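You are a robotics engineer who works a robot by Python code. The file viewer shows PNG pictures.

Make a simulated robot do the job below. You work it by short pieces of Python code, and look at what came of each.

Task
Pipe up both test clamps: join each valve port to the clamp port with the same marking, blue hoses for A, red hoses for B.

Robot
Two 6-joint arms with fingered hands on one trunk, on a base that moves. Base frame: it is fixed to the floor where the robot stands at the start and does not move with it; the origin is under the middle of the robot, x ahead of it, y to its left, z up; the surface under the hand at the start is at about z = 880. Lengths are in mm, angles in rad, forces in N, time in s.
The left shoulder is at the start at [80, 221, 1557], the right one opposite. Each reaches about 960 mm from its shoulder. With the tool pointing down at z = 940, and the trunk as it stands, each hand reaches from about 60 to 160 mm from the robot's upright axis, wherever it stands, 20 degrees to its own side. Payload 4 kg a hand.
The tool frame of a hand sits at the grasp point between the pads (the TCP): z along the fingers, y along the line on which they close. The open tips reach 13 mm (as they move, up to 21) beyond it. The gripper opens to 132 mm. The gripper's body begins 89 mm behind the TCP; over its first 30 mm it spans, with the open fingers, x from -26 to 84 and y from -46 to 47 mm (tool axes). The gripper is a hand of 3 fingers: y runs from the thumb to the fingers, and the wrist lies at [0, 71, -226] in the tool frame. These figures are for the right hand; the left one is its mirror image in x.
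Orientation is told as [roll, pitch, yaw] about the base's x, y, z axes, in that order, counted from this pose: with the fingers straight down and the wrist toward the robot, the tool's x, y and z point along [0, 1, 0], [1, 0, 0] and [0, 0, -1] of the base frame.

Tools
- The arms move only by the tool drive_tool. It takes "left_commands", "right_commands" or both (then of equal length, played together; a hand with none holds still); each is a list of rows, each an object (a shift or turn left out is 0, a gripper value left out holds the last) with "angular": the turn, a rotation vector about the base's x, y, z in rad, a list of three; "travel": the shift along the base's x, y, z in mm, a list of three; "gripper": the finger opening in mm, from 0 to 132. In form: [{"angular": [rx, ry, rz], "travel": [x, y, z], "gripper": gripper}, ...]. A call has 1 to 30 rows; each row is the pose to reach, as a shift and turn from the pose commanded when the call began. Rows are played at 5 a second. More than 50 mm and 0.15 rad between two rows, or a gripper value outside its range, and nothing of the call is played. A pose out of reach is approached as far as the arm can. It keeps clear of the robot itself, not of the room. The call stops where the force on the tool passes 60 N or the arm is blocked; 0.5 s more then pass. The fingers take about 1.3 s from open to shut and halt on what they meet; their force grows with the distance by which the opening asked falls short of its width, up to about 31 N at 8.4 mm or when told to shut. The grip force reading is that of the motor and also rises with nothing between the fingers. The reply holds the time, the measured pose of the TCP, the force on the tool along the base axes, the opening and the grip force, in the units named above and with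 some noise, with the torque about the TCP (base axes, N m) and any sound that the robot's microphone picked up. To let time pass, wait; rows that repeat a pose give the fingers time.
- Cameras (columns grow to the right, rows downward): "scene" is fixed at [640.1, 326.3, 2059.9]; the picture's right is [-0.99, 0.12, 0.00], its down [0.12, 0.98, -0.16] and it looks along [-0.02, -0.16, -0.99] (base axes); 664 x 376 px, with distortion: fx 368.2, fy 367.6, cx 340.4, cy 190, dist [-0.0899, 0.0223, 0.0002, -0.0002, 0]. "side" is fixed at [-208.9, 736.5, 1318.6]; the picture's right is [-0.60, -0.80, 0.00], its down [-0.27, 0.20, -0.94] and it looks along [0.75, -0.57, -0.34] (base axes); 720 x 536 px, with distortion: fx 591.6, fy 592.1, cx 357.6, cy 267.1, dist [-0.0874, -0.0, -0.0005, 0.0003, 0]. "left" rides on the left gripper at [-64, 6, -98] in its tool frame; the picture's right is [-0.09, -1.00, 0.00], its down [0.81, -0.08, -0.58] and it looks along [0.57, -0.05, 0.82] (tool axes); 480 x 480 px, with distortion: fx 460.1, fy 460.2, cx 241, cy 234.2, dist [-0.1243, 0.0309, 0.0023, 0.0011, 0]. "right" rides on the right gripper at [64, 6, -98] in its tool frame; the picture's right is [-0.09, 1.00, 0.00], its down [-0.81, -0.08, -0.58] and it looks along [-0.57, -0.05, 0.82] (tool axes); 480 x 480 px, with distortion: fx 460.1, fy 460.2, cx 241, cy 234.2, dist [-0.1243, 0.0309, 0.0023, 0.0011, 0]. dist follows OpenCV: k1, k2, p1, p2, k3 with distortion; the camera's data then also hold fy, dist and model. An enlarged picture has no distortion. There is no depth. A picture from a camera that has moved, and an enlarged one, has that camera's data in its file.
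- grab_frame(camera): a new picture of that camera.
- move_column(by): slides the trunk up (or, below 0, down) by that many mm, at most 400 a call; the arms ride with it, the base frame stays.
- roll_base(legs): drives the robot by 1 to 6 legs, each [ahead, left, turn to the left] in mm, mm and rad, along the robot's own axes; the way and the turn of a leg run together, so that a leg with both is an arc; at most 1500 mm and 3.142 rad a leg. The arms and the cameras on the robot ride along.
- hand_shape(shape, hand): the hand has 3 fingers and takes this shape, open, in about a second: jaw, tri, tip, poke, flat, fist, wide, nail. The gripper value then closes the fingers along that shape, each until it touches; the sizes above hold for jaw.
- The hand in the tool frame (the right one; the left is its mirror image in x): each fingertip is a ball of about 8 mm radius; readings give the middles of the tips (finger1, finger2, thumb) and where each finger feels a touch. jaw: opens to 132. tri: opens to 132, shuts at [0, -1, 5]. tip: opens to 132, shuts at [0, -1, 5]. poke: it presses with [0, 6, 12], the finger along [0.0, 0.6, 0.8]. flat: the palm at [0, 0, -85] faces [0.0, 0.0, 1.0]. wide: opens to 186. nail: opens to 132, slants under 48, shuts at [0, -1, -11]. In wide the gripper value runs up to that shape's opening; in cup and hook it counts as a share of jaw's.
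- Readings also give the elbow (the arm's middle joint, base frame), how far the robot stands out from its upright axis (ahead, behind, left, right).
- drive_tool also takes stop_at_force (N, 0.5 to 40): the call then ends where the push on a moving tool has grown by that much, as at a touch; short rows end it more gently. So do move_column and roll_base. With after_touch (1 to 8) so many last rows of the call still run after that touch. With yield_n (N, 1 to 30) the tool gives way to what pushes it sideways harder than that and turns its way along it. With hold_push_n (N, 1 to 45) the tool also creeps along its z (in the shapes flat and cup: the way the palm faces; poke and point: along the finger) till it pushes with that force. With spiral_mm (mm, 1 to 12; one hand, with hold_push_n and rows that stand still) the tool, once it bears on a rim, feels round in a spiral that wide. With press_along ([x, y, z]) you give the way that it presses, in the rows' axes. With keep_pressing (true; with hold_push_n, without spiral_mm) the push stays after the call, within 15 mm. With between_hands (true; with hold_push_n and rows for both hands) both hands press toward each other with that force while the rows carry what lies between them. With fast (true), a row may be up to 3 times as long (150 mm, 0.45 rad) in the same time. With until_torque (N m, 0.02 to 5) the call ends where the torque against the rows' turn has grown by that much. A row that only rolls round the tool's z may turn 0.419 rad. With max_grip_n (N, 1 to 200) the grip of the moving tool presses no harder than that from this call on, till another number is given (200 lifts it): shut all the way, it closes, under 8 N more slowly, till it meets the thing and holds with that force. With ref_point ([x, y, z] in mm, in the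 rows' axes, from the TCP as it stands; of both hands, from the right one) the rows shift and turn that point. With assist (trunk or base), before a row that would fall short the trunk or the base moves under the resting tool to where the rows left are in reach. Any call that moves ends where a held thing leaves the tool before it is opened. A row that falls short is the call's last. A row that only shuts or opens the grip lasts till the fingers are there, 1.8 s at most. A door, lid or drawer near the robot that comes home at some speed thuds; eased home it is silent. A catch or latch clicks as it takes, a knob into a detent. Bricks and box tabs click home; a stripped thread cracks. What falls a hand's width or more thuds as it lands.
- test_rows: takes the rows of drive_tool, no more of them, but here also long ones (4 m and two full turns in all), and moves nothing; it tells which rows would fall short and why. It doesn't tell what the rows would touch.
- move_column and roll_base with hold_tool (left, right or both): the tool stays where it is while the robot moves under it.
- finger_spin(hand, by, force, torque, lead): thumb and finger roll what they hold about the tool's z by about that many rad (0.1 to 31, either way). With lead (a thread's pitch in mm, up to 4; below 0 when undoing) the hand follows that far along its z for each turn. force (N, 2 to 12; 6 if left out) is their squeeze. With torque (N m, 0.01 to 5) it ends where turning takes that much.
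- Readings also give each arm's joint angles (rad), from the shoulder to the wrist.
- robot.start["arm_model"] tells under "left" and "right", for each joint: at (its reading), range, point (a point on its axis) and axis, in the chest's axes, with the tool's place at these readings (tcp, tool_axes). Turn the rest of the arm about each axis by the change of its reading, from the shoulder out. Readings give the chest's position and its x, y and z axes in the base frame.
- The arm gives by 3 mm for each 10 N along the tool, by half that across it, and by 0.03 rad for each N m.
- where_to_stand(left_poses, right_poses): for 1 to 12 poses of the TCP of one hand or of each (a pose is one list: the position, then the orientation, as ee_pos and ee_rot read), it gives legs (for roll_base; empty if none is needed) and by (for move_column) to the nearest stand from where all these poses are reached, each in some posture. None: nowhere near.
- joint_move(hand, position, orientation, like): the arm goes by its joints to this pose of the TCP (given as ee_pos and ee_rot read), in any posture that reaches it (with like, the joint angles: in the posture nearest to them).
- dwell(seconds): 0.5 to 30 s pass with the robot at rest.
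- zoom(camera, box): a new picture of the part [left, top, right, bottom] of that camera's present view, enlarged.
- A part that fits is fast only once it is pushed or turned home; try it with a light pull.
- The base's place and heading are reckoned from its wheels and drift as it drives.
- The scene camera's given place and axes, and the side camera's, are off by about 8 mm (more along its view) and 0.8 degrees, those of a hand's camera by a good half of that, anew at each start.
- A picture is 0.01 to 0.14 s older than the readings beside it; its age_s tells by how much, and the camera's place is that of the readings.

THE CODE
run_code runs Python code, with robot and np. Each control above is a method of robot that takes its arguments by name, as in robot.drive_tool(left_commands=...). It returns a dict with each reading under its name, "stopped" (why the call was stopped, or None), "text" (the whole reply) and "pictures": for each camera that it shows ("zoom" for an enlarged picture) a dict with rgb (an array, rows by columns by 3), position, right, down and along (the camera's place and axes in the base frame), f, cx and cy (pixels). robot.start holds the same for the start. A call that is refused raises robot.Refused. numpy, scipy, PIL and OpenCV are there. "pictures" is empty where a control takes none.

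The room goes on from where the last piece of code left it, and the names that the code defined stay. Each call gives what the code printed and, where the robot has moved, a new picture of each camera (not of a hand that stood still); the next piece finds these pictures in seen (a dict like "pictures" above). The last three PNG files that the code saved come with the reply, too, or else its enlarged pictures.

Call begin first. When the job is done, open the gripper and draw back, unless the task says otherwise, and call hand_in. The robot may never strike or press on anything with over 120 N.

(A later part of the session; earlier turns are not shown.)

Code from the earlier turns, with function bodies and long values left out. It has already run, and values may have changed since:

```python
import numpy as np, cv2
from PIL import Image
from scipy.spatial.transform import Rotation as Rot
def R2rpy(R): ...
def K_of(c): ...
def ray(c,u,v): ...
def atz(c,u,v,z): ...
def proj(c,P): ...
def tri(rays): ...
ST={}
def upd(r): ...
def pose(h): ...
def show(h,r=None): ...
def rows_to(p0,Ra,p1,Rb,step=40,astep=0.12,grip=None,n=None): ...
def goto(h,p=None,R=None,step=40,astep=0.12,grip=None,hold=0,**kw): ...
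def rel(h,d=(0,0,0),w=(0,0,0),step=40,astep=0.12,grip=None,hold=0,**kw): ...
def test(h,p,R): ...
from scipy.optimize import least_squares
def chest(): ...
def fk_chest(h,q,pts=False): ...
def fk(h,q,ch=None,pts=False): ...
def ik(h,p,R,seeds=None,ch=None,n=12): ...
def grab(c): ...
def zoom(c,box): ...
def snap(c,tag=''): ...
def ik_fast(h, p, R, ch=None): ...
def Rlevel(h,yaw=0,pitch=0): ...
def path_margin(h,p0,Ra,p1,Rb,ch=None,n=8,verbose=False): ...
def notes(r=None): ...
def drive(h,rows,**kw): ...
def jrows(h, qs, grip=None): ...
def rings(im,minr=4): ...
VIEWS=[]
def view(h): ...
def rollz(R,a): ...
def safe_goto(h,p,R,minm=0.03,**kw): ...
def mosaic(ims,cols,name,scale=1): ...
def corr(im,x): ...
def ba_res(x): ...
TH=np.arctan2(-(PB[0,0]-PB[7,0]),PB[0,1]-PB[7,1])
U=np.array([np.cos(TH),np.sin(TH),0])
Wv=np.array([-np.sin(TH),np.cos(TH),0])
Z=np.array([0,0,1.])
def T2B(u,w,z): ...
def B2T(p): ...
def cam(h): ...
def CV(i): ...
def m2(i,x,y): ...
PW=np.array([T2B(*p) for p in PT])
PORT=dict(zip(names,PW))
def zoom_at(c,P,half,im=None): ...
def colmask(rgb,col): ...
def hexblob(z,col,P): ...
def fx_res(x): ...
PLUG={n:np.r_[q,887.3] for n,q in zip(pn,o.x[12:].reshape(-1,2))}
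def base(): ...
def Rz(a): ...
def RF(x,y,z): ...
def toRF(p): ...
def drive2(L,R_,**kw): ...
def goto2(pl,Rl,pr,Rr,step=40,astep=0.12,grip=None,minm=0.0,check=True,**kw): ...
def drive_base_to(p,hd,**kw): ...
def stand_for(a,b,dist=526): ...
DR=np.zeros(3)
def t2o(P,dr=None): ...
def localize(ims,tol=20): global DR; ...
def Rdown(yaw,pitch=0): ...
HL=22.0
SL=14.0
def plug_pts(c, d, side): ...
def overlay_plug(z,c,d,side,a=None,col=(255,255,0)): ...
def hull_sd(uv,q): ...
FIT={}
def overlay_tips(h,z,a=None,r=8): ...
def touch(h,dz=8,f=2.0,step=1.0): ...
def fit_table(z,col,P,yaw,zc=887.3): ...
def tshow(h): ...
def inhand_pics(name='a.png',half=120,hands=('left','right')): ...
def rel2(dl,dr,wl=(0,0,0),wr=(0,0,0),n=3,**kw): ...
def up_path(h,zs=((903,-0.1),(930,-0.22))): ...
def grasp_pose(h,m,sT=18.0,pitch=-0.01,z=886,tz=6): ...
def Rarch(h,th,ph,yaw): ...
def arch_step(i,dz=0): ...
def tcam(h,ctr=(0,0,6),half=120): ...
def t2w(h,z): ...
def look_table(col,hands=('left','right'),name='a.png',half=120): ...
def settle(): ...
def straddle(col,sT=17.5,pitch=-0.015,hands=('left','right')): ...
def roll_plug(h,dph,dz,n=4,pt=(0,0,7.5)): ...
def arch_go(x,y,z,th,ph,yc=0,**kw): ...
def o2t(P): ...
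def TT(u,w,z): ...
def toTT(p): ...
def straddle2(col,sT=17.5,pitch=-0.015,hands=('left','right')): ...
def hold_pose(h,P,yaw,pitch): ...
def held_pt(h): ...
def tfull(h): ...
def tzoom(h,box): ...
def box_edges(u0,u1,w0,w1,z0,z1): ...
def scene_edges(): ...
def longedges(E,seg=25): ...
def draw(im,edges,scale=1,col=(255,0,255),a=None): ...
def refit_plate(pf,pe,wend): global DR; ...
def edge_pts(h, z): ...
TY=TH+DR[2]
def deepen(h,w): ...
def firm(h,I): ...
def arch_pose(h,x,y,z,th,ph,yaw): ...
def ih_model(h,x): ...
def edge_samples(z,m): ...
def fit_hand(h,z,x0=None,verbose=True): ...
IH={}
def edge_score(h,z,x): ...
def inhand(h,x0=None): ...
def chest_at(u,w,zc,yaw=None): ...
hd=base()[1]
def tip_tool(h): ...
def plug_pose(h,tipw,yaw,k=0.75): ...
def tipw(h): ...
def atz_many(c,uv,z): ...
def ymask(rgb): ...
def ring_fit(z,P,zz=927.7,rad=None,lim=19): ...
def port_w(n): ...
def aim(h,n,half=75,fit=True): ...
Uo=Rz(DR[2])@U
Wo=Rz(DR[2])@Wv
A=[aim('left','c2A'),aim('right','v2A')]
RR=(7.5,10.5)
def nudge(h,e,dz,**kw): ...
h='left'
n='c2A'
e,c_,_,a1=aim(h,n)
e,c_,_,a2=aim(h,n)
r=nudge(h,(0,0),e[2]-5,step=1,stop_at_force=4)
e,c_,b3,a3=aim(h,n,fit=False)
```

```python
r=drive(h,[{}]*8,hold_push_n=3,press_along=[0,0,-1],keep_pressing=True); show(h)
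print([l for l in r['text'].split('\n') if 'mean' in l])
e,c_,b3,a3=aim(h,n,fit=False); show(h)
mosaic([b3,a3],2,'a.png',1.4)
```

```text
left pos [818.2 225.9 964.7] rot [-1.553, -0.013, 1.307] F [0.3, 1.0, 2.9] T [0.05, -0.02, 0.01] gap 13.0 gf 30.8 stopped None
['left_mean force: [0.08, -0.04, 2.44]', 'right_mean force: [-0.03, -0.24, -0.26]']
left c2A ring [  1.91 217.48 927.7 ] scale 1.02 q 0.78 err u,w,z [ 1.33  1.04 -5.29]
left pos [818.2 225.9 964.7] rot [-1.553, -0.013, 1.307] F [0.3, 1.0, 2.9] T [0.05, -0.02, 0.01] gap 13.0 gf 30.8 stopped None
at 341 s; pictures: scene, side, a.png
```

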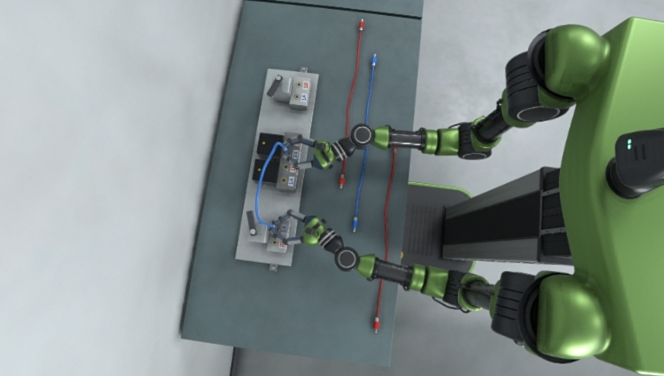

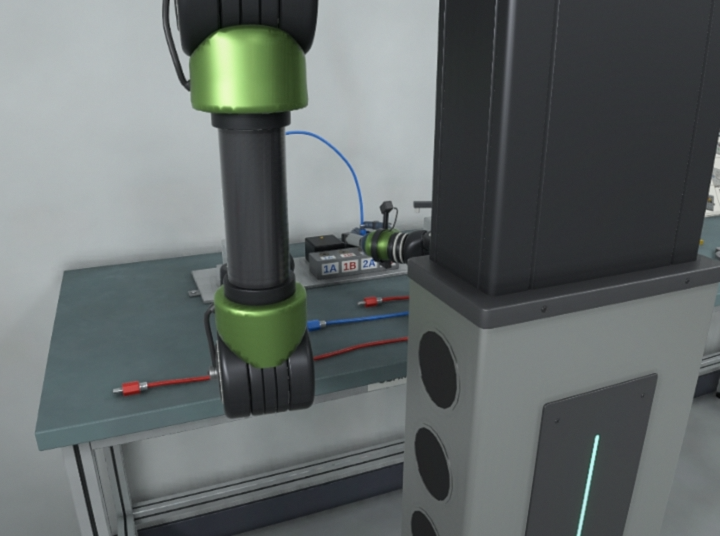

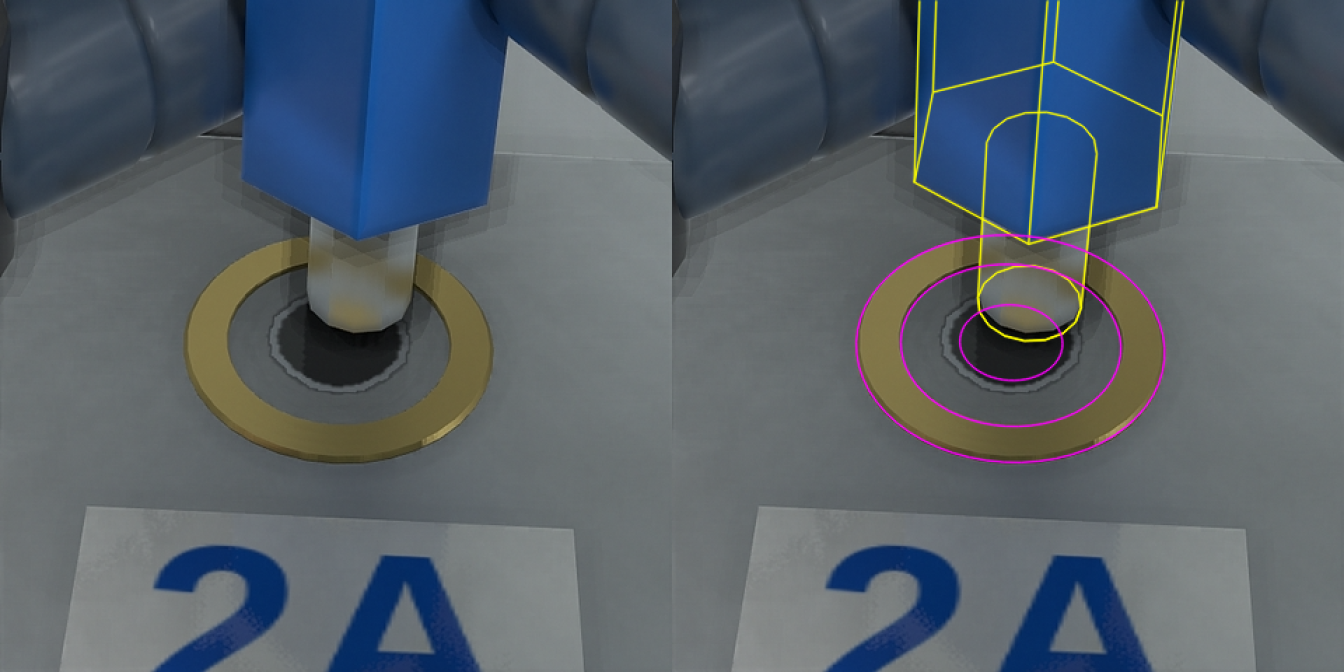

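```python
KS=0.968
def aim(h,n,half=75,fit=True):
    if fit: inhand(h,IH[h])
    p,R=pose(h); t=tip_tool(h)[0]; P=port_w(n); Pt=R.T@(P-p)
    zt=tcam(h,(t+Pt)/2,half); z=t2w(h,zt); x,q=ring_fit(z,P,rad=RR)
    c0=np.r_[x[:2],927.7]; c_=z['position']+(c0-z['position'])*KS/x[2]; e=c_-tipw(h)
    a=overlay_plug(zt,*ih_model(h,IH[h])); tt=np.linspace(0,2*np.pi,60)
    for r_ in (RR[0],RR[1]): cv2.polylines(a,[np.round(proj(z,c0+r_*x[2]*np.stack([np.cos(tt),np.sin(tt),0*tt],1))*16).astype(np.int32)],True,(255,0,255),1,cv2.LINE_AA,4)
    print(h,n,'ring',toTT(c_),'scale',x[2].round(3),'q',round(q,2),'err u,w,z',np.array([e@Uo,e@Wo,e[2]]))
    return e,c_,zt['rgb'],a
e,c_,_,a0=aim(h,n)
nudge(h,(0,0),5); nudge(h,e,0)
e,c_,_,a1=aim(h,n)
if np.hypot(e[0],e[1])>0.6: nudge(h,e,0); e,c_,_,a1=aim(h,n)
r=nudge(h,(0,0),e[2]-8,step=1,stop_at_force=4); show(h); tshow(h)
e,c_,b3,a3=aim(h,n,fit=False)
mosaic([a1,b3],2,'a.png',1.3)
```

```text
left [6.58 4.02 1.53] tilt y,z deg [-0.62  2.19] spin 3.5 score 0.94
left c2A ring [ -3.11 217.53 932.99] scale 1.02 q 0.78 err u,w,z [-3.82  1.14 -0.17]
left [6.82 4.04 1.7 ] tilt y,z deg [-0.53  1.83] spin 3.6 score 0.94
left c2A ring [ -4.13 218.51 932.63] scale 1.015 q 0.86 err u,w,z [ 0.2   0.71 -3.57]
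left [6.83 4.04 1.69] tilt y,z deg [-0.54  1.86] spin 3.6 score 0.93
left c2A ring [ -3.46 217.13 933.83] scale 1.026 q 0.86 err u,w,z [-0.46 -0.29 -3.86]
  > stopped in row 12 (left hand): the force on the tool changed by as much as was asked; the commanded pose now lies on the row's line, as far along as the tool got
STOPPED stopped in row 12 (left hand): the force on the tool changed by as much as was asked; the commanded pose now lies on the row's line, as far along as the tool got
left pos [815.6 228.7 960. ] rot [-1.552, -0.012, 1.308] F [0.9, -1.0, -0.9] T [-0.02, 0.04, 0.0] gap 13.0 gf 31.7 stopped None
left gap 13.0 gf 31.7 F [0.9, -1.0, -0.9] tips [[-12.4, 14.4, 5.0], [12.3, 15.8, 6.6], [-0.4, -9.1, 1.3]] ['left_touch: [[-12.1, 8.7, 3.8], [11.2, 11.0, 5.3], [0.1, -4.2, 1.0]]']
left c2A ring [ -3.1  218.   932.68] scale 1.019 q 0.82 err u,w,z [-0.55 -0.45  4.49]
at 348 s; pictures: scene, left, side, a.png
```

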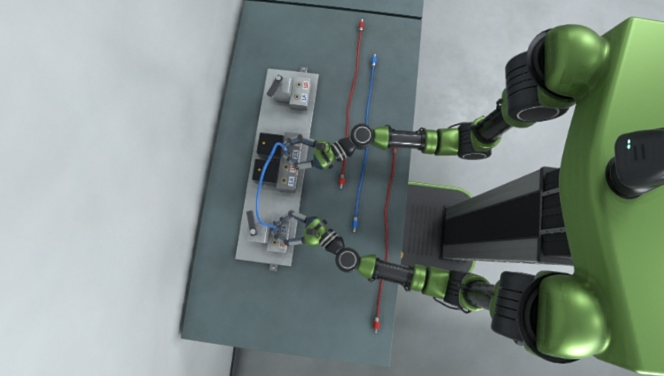

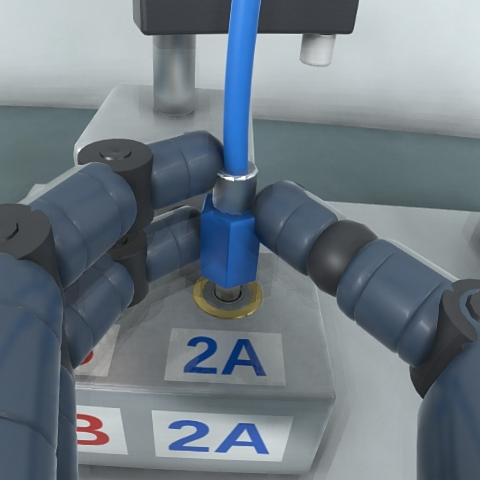

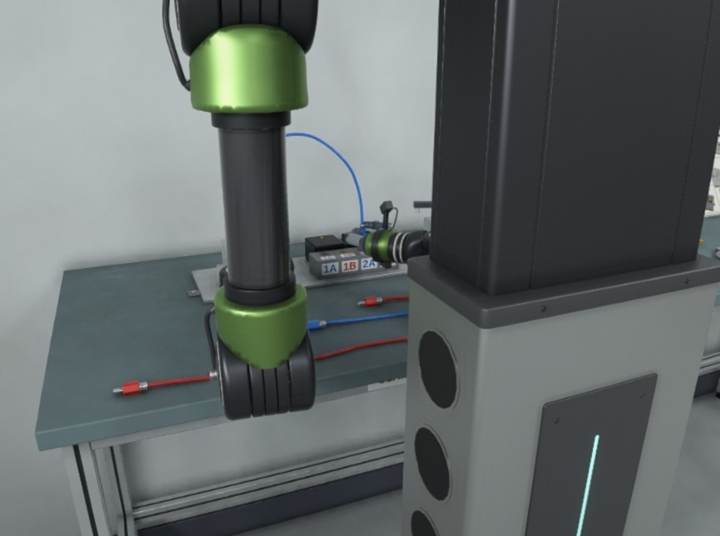

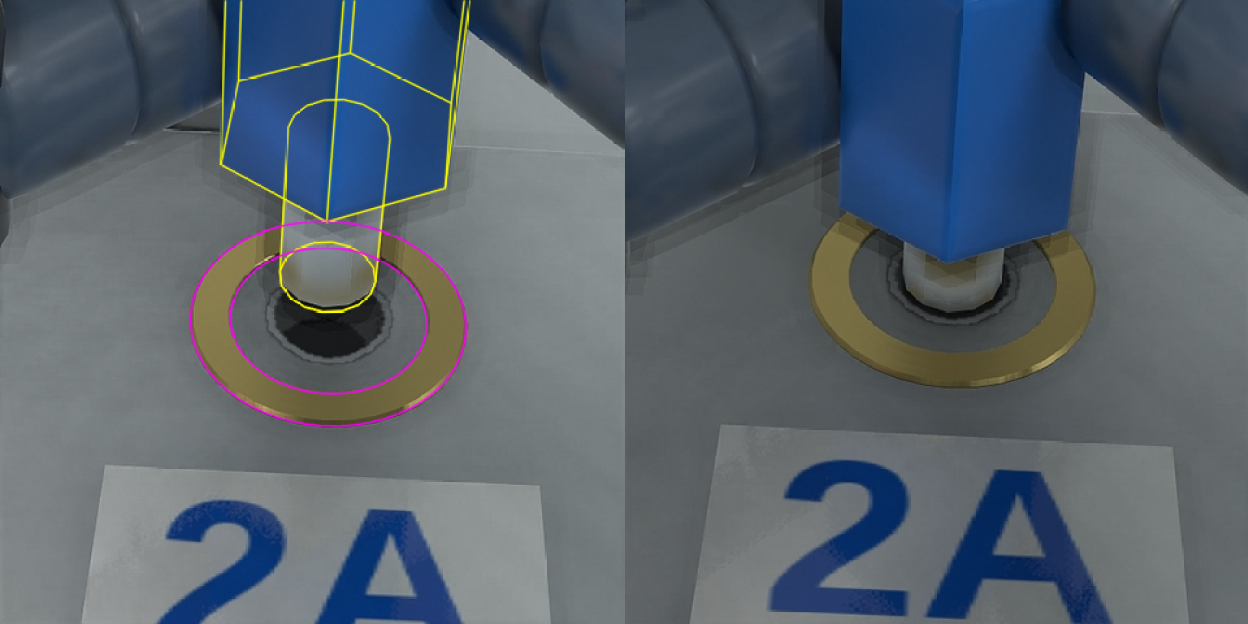

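```python
def push(h,f,n=8):
    r=drive(h,[{}]*n,hold_push_n=f,press_along=[0,0,-1]); 
    print(f,'N: z',ST[h+'_ee_pos'][2],'F',ST[h+'_contact_force'],'T',ST[h+'_wrist_torque'],ST.get(h+'_mean force'),[l for l in r['text'].split('\n') if l.startswith(h+'_touch')],r['stopped'])
    return r
I=[]
for f in (6,12):
    r=push(h,f); I.append(tcam(h,(15,2,3),100)['rgb'])
    if 'heard' in r['text']: break
mosaic(I,len(I),'a.png',1.3)
```

```text
6 N: z 956.6 F [-1.5, -0.8, 4.6] T [-0.03, -0.02, -0.01] [-0.4, -0.65, 3.2] ['left_touch: [[-12.0, 8.1, 3.8], [11.6, 11.3, 4.6], [0.2, -4.2, 1.1]]'] None
12 N: z 954.0 F [-1.2, -0.3, 11.5] T [0.05, 0.03, -0.03] [-0.71, -0.66, 9.48] ['left_touch: [[-12.3, 8.7, 4.0], [10.9, 11.5, 4.7], [-0.2, -3.7, 1.0]]'] None
at 352 s; pictures: scene, left, side, a.png
```

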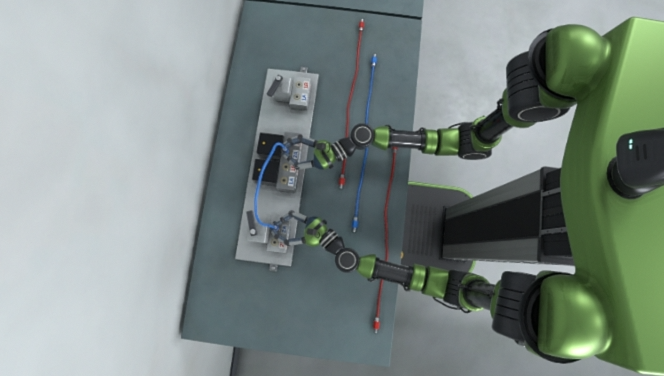

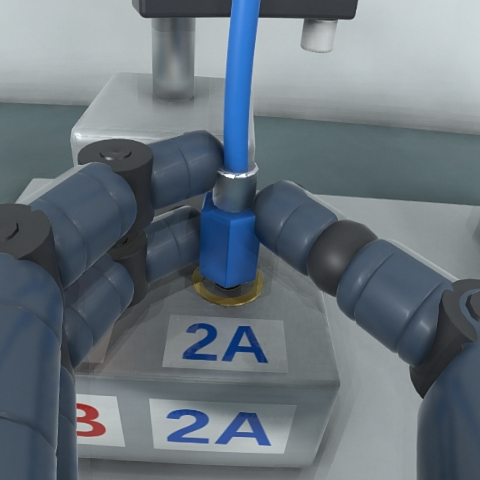

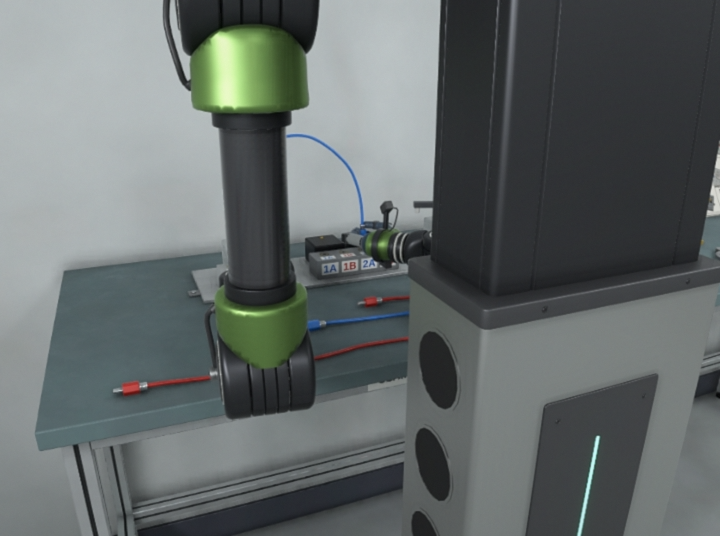

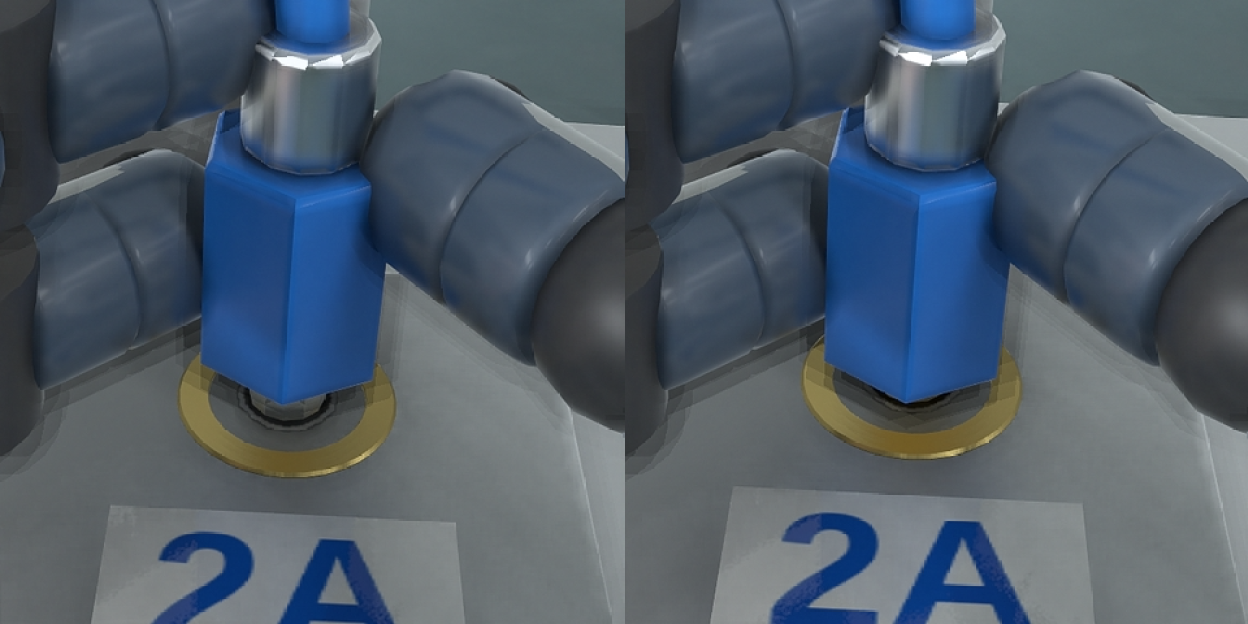

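```python
I=[]
for f in (17,22,28):
    r=push(h,f); I.append(tcam(h,(15,2,3),100)['rgb'])
    if 'heard' in r['text']: break
mosaic(I,len(I),'a.png',1.0)
```

```text
> heard: snap
17 N: z 949.5 F [-0.5, -0.5, 17.1] T [0.0, -0.07, 0.01] [-1.13, -0.8, 12.41] ['left_touch: [[-11.8, 8.2, 3.9], [10.9, 11.2, 5.1], [-0.7, -3.9, 1.2]]'] None
at 354 s; pictures: scene, left, side, a.png
```

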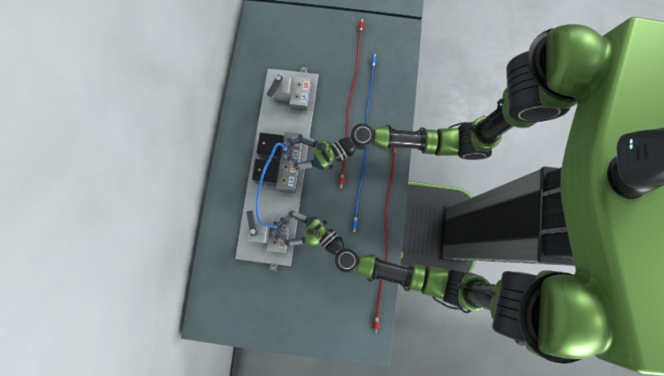

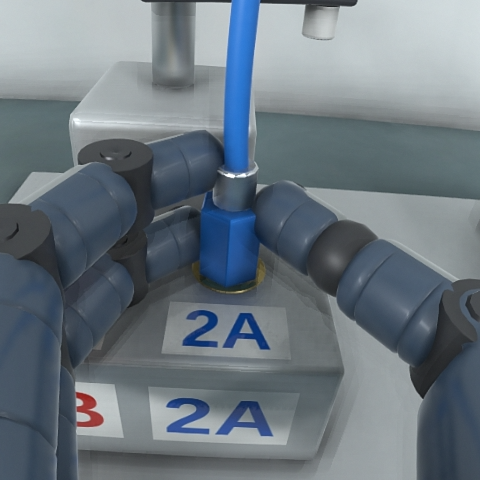

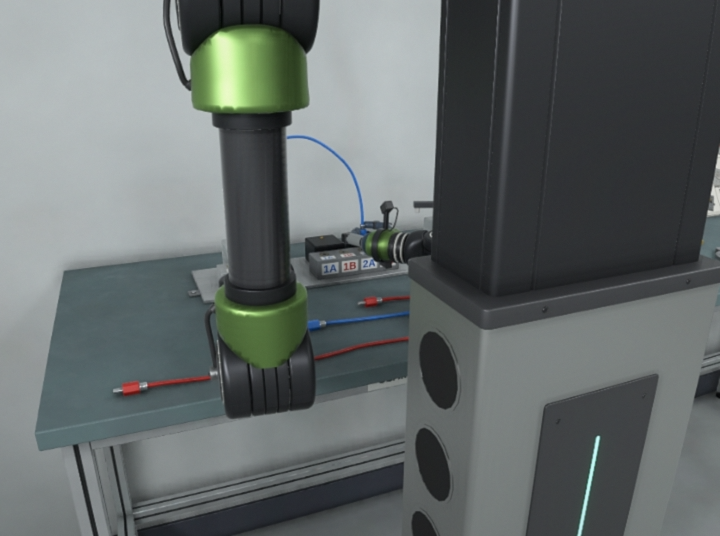

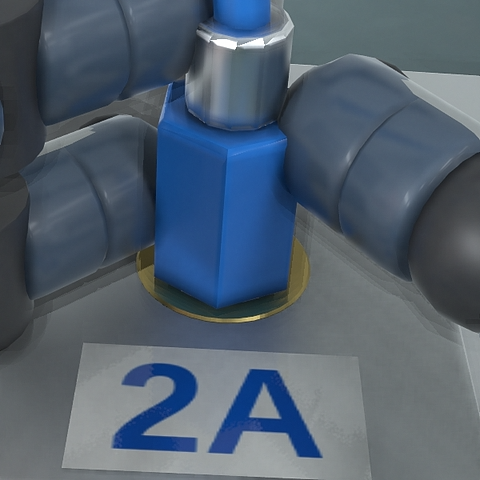

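```python
def pulltest(h):
    z0=ST[h+'_ee_pos'][2]
    drive(h,[{}]*5,hold_push_n=1,press_along=[0,0,-1]); z1=ST[h+'_ee_pos'][2]
    r=drive(h,[{}]*7,hold_push_n=5,press_along=[0,0,1]); print('pull: z',z0,z1,ST[h+'_ee_pos'][2],'F',ST[h+'_contact_force'],r['stopped'])
    a=tcam(h,(15 if h=='left' else -15,2,3),100)['rgb']
    drive(h,[{}]*5,hold_push_n=1,press_along=[0,0,-1]); print('relaxed',ST[h+'_ee_pos'][2],ST[h+'_contact_force']); return a
a=pulltest('left')
def approach(h,n):
    e,c_,_,a0=aim(h,n); nudge(h,e,e[2]+5,stop_at_force=3)
    for k in range(3):
        e,c_,_,a1=aim(h,n)
        if np.hypot(e[0],e[1])<0.65: break
        nudge(h,e*0.85,0)
    return e,a1
e,a1=approach('right','v2A')
mosaic([a,a1],2,'a.png',1.3)
```

```text
pull: z 949.5 950.6 951.6 F [0.2, -1.2, -8.0] None
relaxed 951.1 [-2.2, -1.6, 2.7]
right [-5.74  1.13  2.14] tilt y,z deg [-1.03  2.79] spin -0.2 score 0.91
right v2A ring [ -3.32 -22.13 933.85] scale 1.022 q 0.94 err u,w,z [-4.56 -0.24 -6.94]
right [-5.47  1.06  1.81] tilt y,z deg [-0.85  2.98] spin 0.4 score 0.89
right v2A ring [ -3.73 -21.17 932.23] scale 1.008 q 0.92 err u,w,z [ 0.35 -0.5  -5.55]
at 360 s; pictures: scene, right, side, a.png
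```

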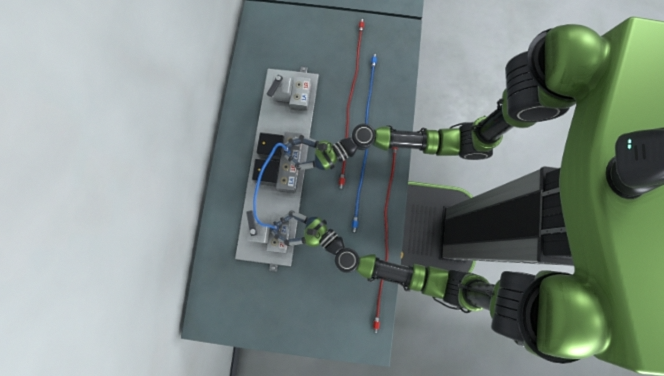

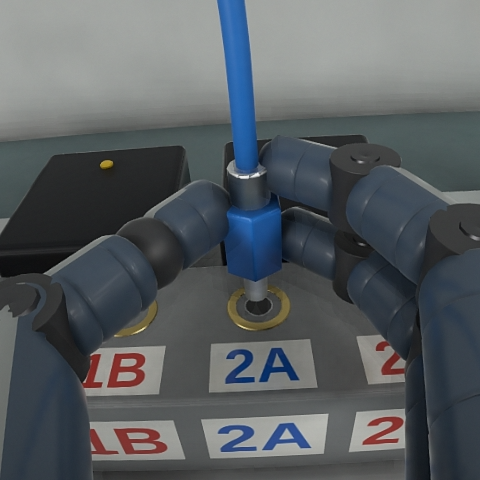

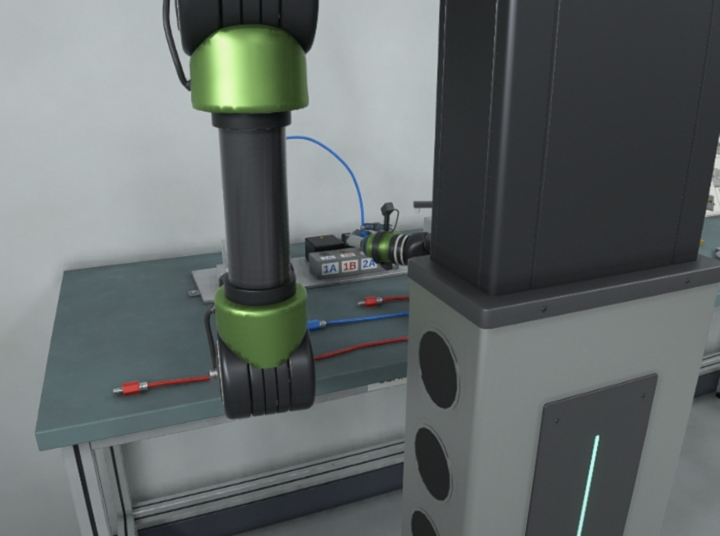

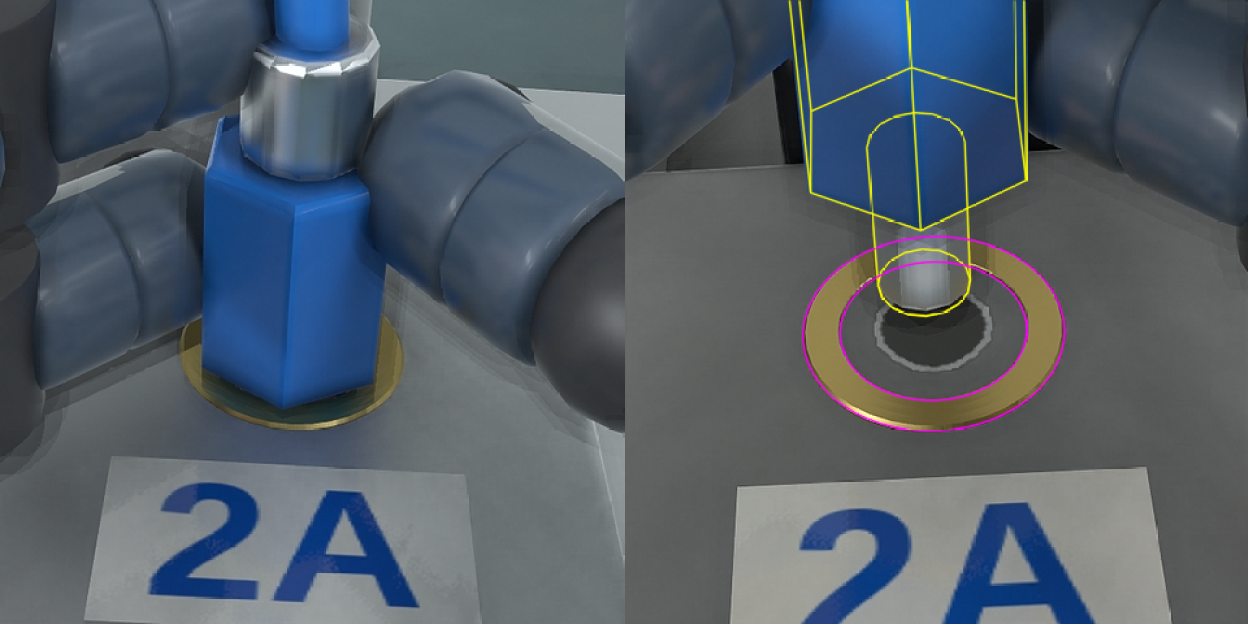

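```python
def feed(h,n,e):
    r=nudge(h,(e[0]*0.7,e[1]*0.7),e[2]-8,step=1,stop_at_force=4); show(h)
    e,c_,b,a=aim(h,n,fit=False); return e,b
def home(h):
    for f in (8,17,22,27):
        r=push(h,f)
        if 'snap' in r['text'] or 'click' in r['text']: return True
    return False
e,b=feed('right','v2A',e); I=[b]
if e[2]>2.5:
    ok=home('right')
    if ok: I.append(pulltest('right'))
mosaic(I,len(I),'a.png',1.3)
```

```text
> stopped in row 13 (right hand): the force on the tool changed by as much as was asked; the commanded pose now lies on the row's line, as far along as the tool got
STOPPED stopped in row 13 (right hand): the force on the tool changed by as much as was asked; the commanded pose now lies on the row's line, as far along as the tool got
right pos [755.2   2.2 960.7] rot [1.525, -0.017, -1.834] F [0.6, 0.7, 0.1] T [-0.01, 0.03, -0.02] gap 11.8 gf 30.9 stopped None
right v2A ring [ -2.67 -21.44 932.39] scale 1.013 q 0.72 err u,w,z [-0.   -0.07  2.21]
at 363 s; pictures: scene, right, side, a.png
```

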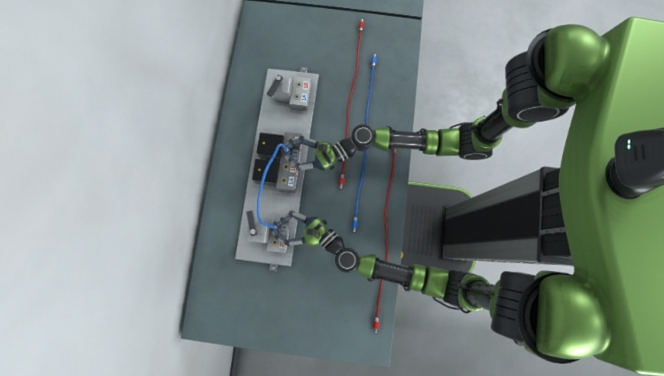

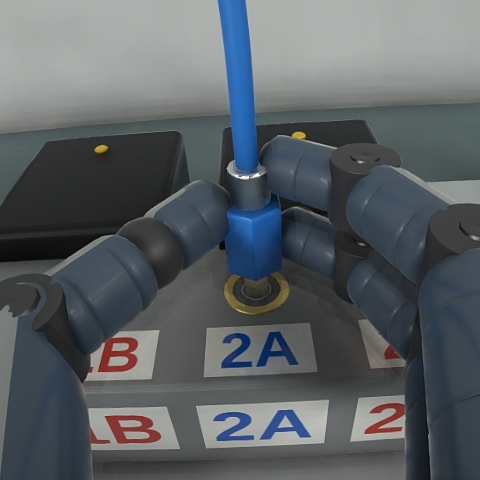

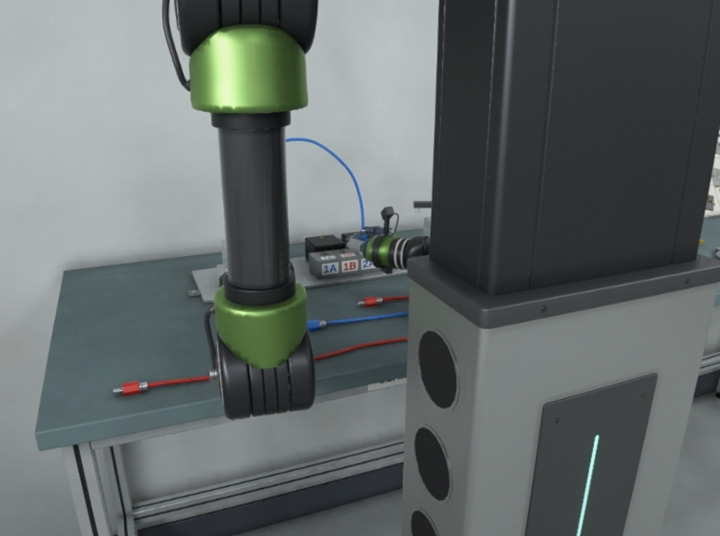

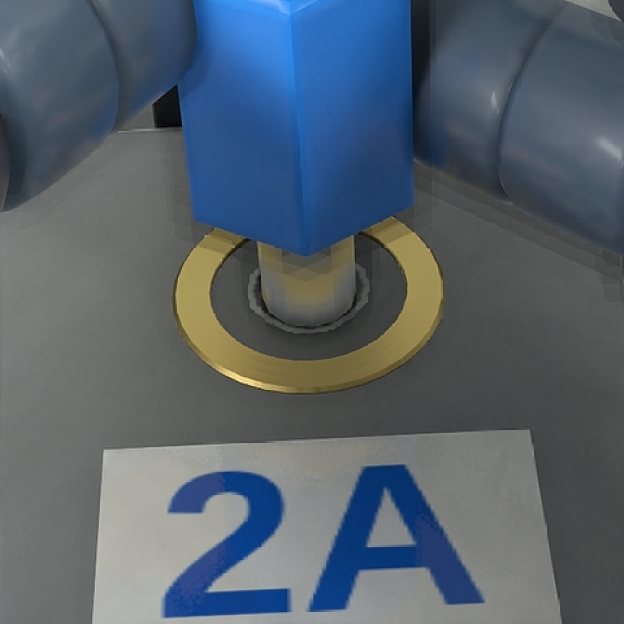

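```python
ok=home('right'); print(ok)
I=[tcam('right',(-15,2,3),100)['rgb']]
if ok: I.append(pulltest('right'))
mosaic(I,len(I),'a.png',1.2)
```

```text
8 N: z 955.3 F [0.5, -0.6, 4.6] T [0.01, -0.02, 0.0] [0.74, 0.01, 3.46] ['right_touch: [[12.1, 7.2, 2.2], [-11.8, 9.3, 5.1], [-0.3, -5.7, 2.2]]'] None
  > heard: snap
17 N: z 948.3 F [0.2, 0.0, 14.0] T [-0.08, 0.01, 0.02] [0.51, -0.07, 11.03] ['right_touch: [[12.1, 7.5, 2.9], [-12.0, 10.6, 5.0], [-0.2, -6.1, 2.1]]'] None
True
pull: z 948.3 949.9 950.1 F [0.8, 0.5, -6.0] None
relaxed 949.7 [0.4, 0.9, 2.8]
at 372 s; pictures: scene, right, side, a.png
```

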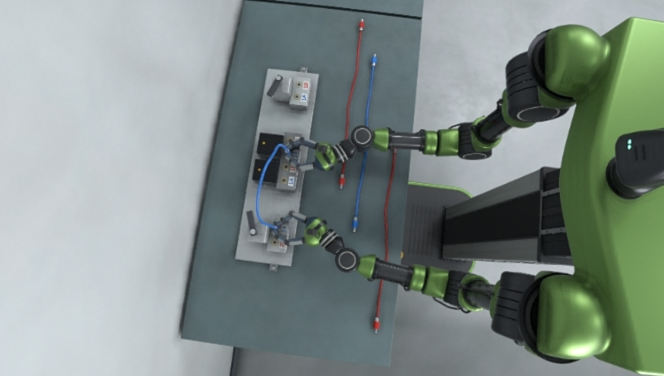

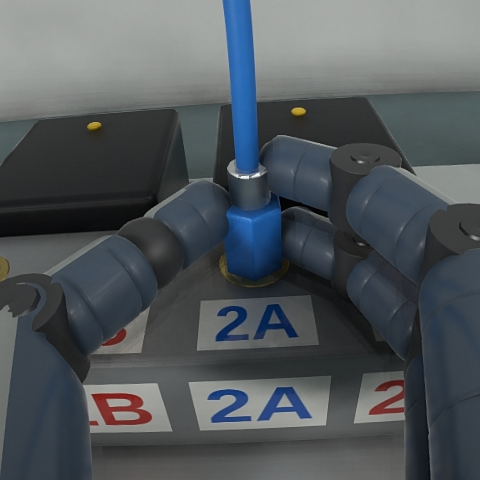

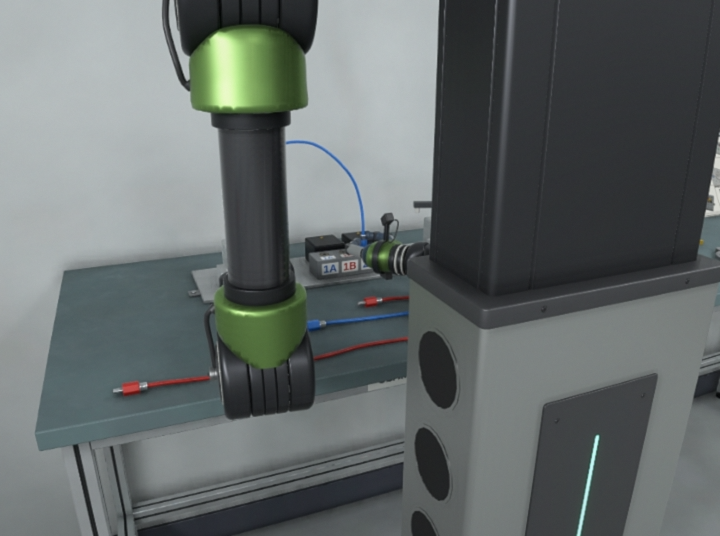

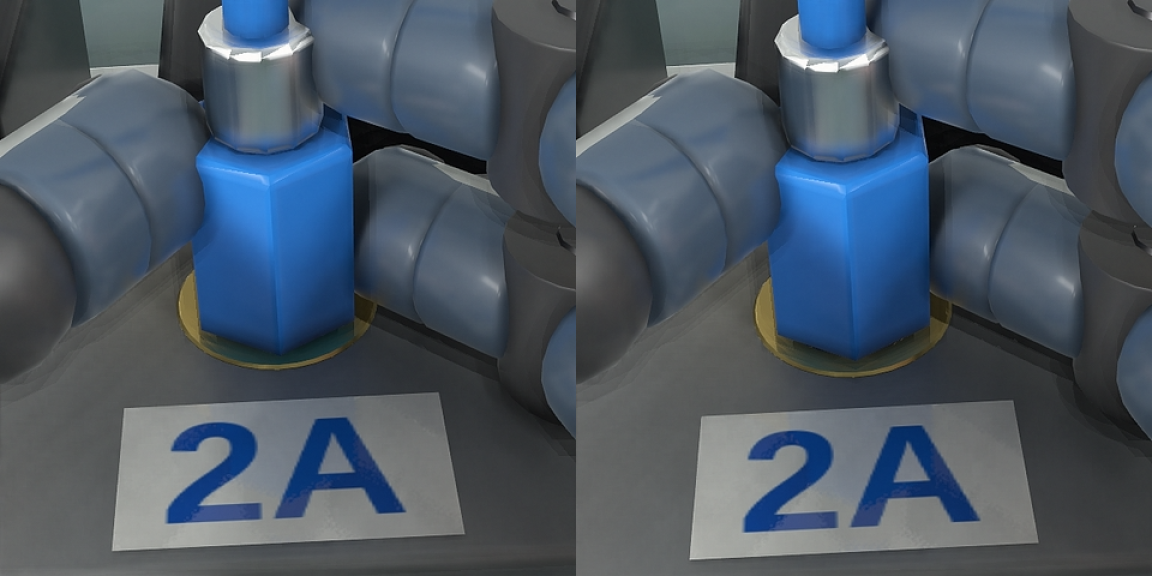

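```python
def release(h,g=28):
    drive(h,[{'gripper':g}]*3); p,R=pose(h); b=-R[:,2]*[1,1,0]
    rel(h,b*25+Z*4,step=5,stop_at_force=5); rel(h,b*55+Z*25,step=15,stop_at_force=5); show(h)
for h in ('left','right'): release(h)
settle()
mosaic([tfull('left')['rgb'],tfull('right')['rgb']],2,'a.png')
r=upd(robot.move_column(by=200)); notes(); print(ST['trunk travel left (down, up)'],ST['chest position'])
```

```text
left pos [738.2 249.  980.6] rot [-1.549, -0.015, 1.308] F [0.4, -0.4, -0.6] T [0.01, 0.03, -0.01] gap 27.5 gf 0.1 stopped None
right pos [677.7  22.1 976.9] rot [1.526, -0.018, -1.831] F [0.9, 0.6, 0.7] T [-0.01, 0.01, 0.03] gap 27.9 gf 0.0 stopped None
[-837.0, 3.0] [171.4, 289.7, 1584.4]
at 388 s; pictures: scene, right, left, side, a.png
```

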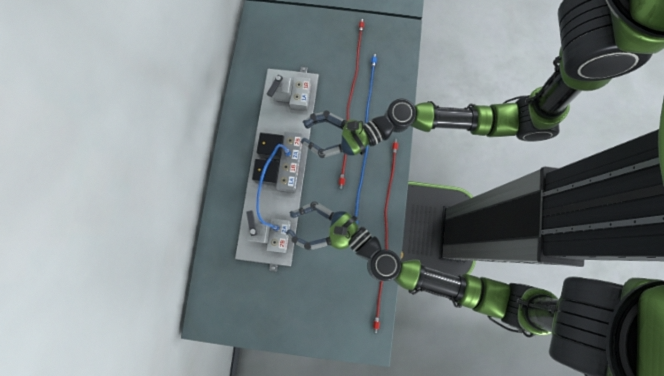

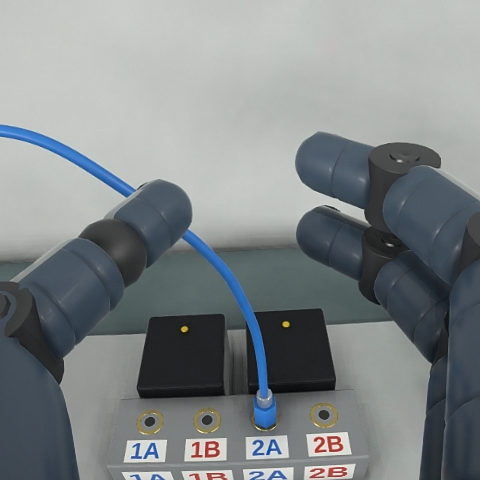

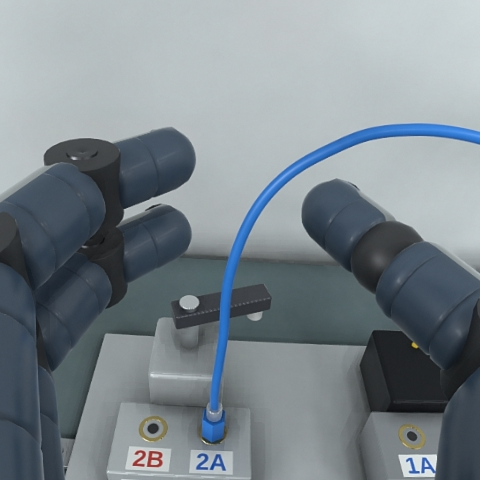

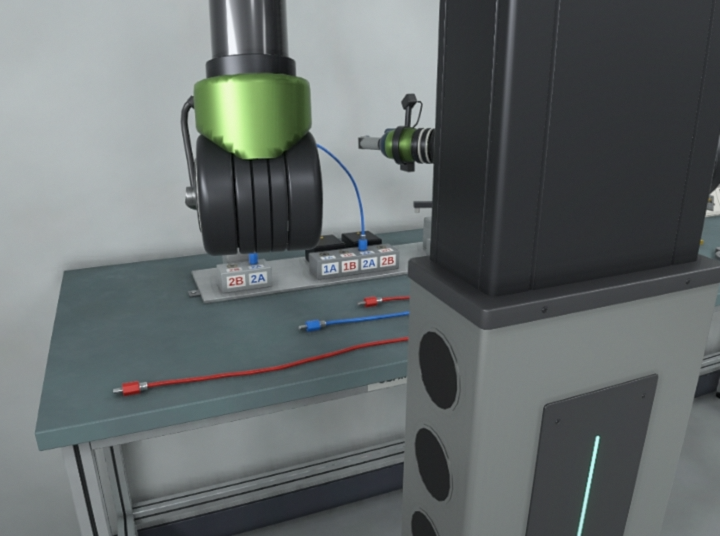

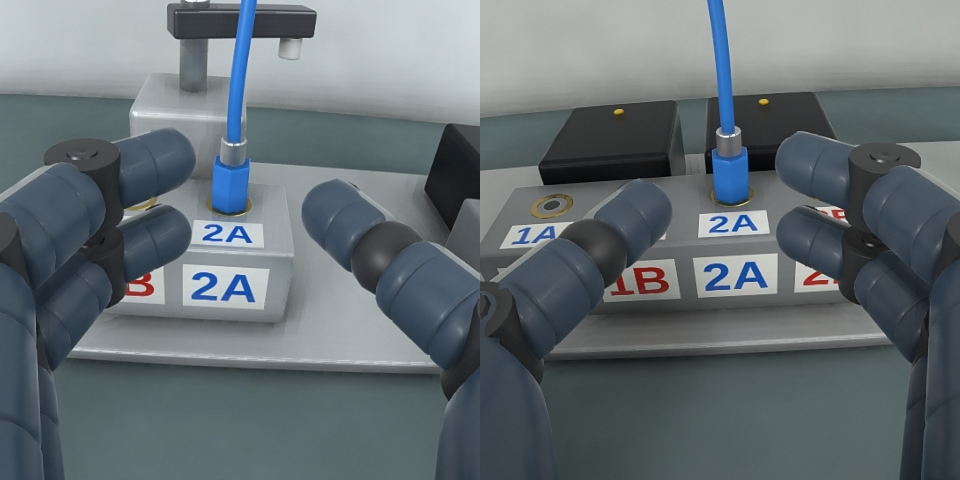

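```python
def goto_hose(nm,col):
    global hd,TY,Uo,Wo
    hd=base()[1]
    goto2(RF(540,285,1150),Rlevel('left',hd,0.4),RF(540,-285,1150),Rlevel('right',hd,0.4),grip=110)
    p,_=stand_for(t2o(PLUG[nm+'L']),t2o(PLUG[nm+'R']),524)
    drive_base_to(p,TH+DR[2]); hd=base()[1]; settle()
    localize([t2w(h,tfull(h)) for h in ('left','right')]); TY=TH+DR[2]; Uo=Rz(DR[2])@U; Wo=Rz(DR[2])@Wv
    pl,pr=toRF(t2o(PLUG[nm+'L'])),toRF(t2o(PLUG[nm+'R'])); print(pl,pr)
    if goto2(RF(600,285,1060),Rdown(hd,-0.95),RF(600,-285,1060),Rdown(hd,-0.95),grip=70) is None: return
    if goto2(RF(pl[0]+10,pl[1]-5,960),Rdown(hd,-0.42),RF(pr[0]+10,pr[1]+5,960),Rdown(hd,-0.42)) is None: return
    if goto2(RF(pl[0],pl[1]-5,932),Rdown(hd,-0.24),RF(pr[0],pr[1]+5,932),Rdown(hd,-0.24),grip=64) is None: return
    settle()
    FIT['left']=(t2o(PLUG[nm+'L']),Wo,None); FIT['right']=(t2o(PLUG[nm+'R']),-Wo,None)
    look_table(col,half=110)
    for h in FIT: print(toRF(FIT[h][0]),toTT(FIT[h][0]))
goto_hose('r1','r')
```

```text
base [13.8, -36.5, -0.269] None
DR [-4.5   5.69] -0.0026 ['v1A', 'v1B', 'v2B'] res 0.31
[522.15 289.85 887.3 ] [ 525.98 -292.51  887.3 ]
left [595.28 102.64   1.31   0.62] 0.43 in tool [  6.1  -10.88  43.  ] [ 1.   -0.01 -0.01]
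right [ 447.63 -452.81   -1.83    0.84] 0.38 in tool [  1.08 -10.15  44.77] [-1.    0.01  0.  ]
[523.59 288.67 887.3 ] [-181.11   37.08  887.3 ]
[ 528.87 -286.04  887.3 ] [-180.86 -537.66  887.3 ]
at 399 s; pictures: scene, right, left, side, a.png
```

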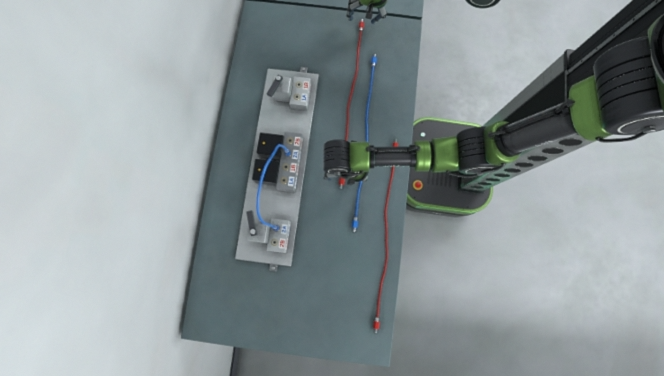

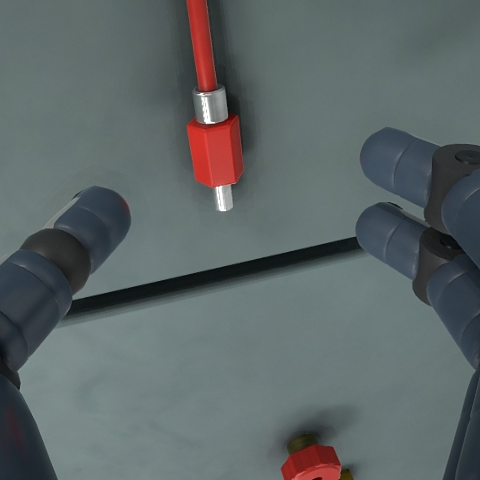

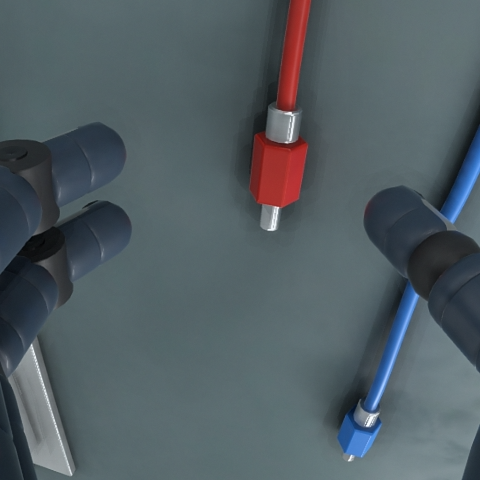

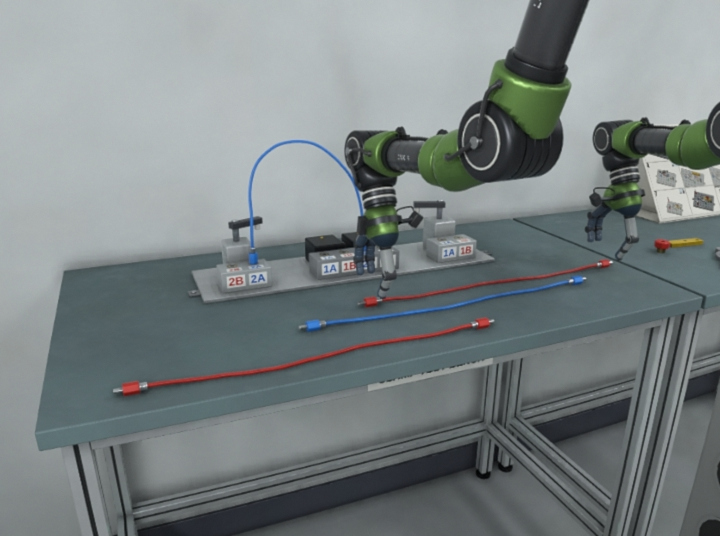

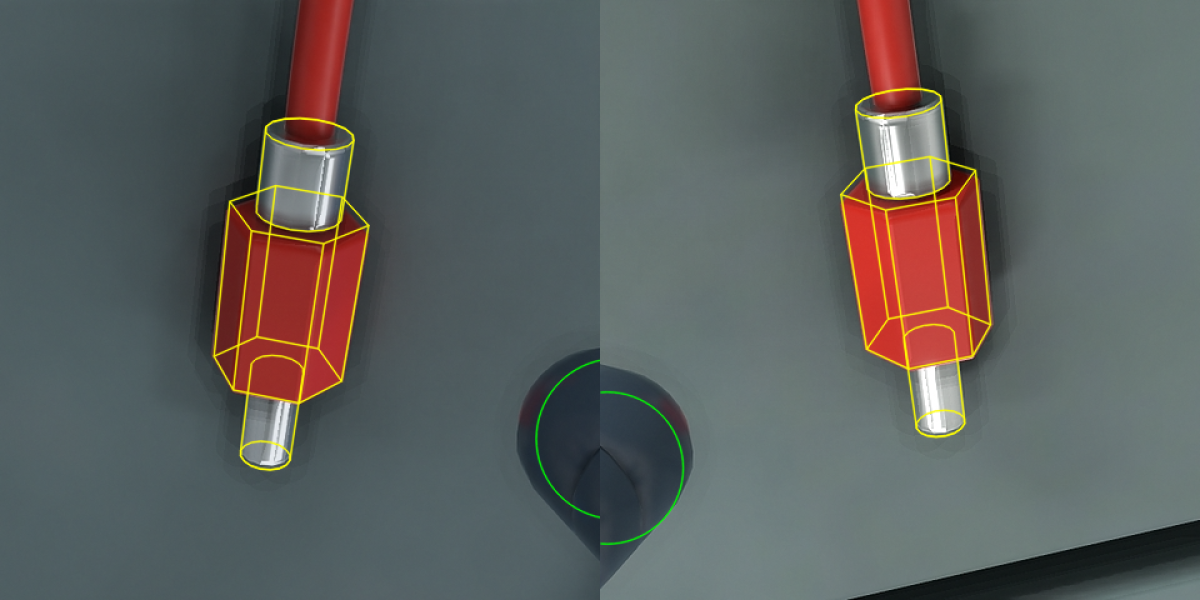

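```python
straddle('r',sT=17.7)
```

```text
left [595.28 102.85   1.31   0.39] 0.39 in tool [ 7.46 -2.52 12.62] [1. 0. 0.]
right [ 448.02 -451.26   -1.83    0.86] 0.36 in tool [-7.33 -0.9  13.67] [-1.    0.01 -0.  ]
  > stopped in row 6 (left hand): the force on the tool changed by as much as was asked; the commanded pose now lies on the row's line, as far along as the tool got
STOPPED stopped in row 6 (left hand): the force on the tool changed by as much as was asked; the commanded pose now lies on the row's line, as far along as the tool got
left pos [595.   97.1 894.2] rot [0.007, -0.017, -0.258] F [-0.5, 1.1, 0.7] T [-0.02, -0.03, -0.04] gap 34.8 gf 0.1 stopped None
  > stopped in row 6 (right hand): the force on the tool changed by as much as was asked; the commanded pose now lies on the row's line, as far along as the tool got
STOPPED stopped in row 6 (right hand): the force on the tool changed by as much as was asked; the commanded pose now lies on the row's line, as far along as the tool got
right pos [ 449.9 -446.7  895.1] rot [-0.003, -0.017, -0.248] F [-0.1, 1.1, 0.3] T [-0.04, -0.01, -0.03] gap 34.9 gf 0.1 stopped None
left [594.79 102.45   1.31  -0.21] 0.39 in tool [ 5.02 -1.88  6.9 ] [1.   0.   0.01]
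right [ 448.09 -453.36   -1.82    0.58] 0.36 in tool [-6.88 -0.25  7.82] [-1. -0.  0.]
at 408 s; pictures: scene, right, left, side, a.png
```

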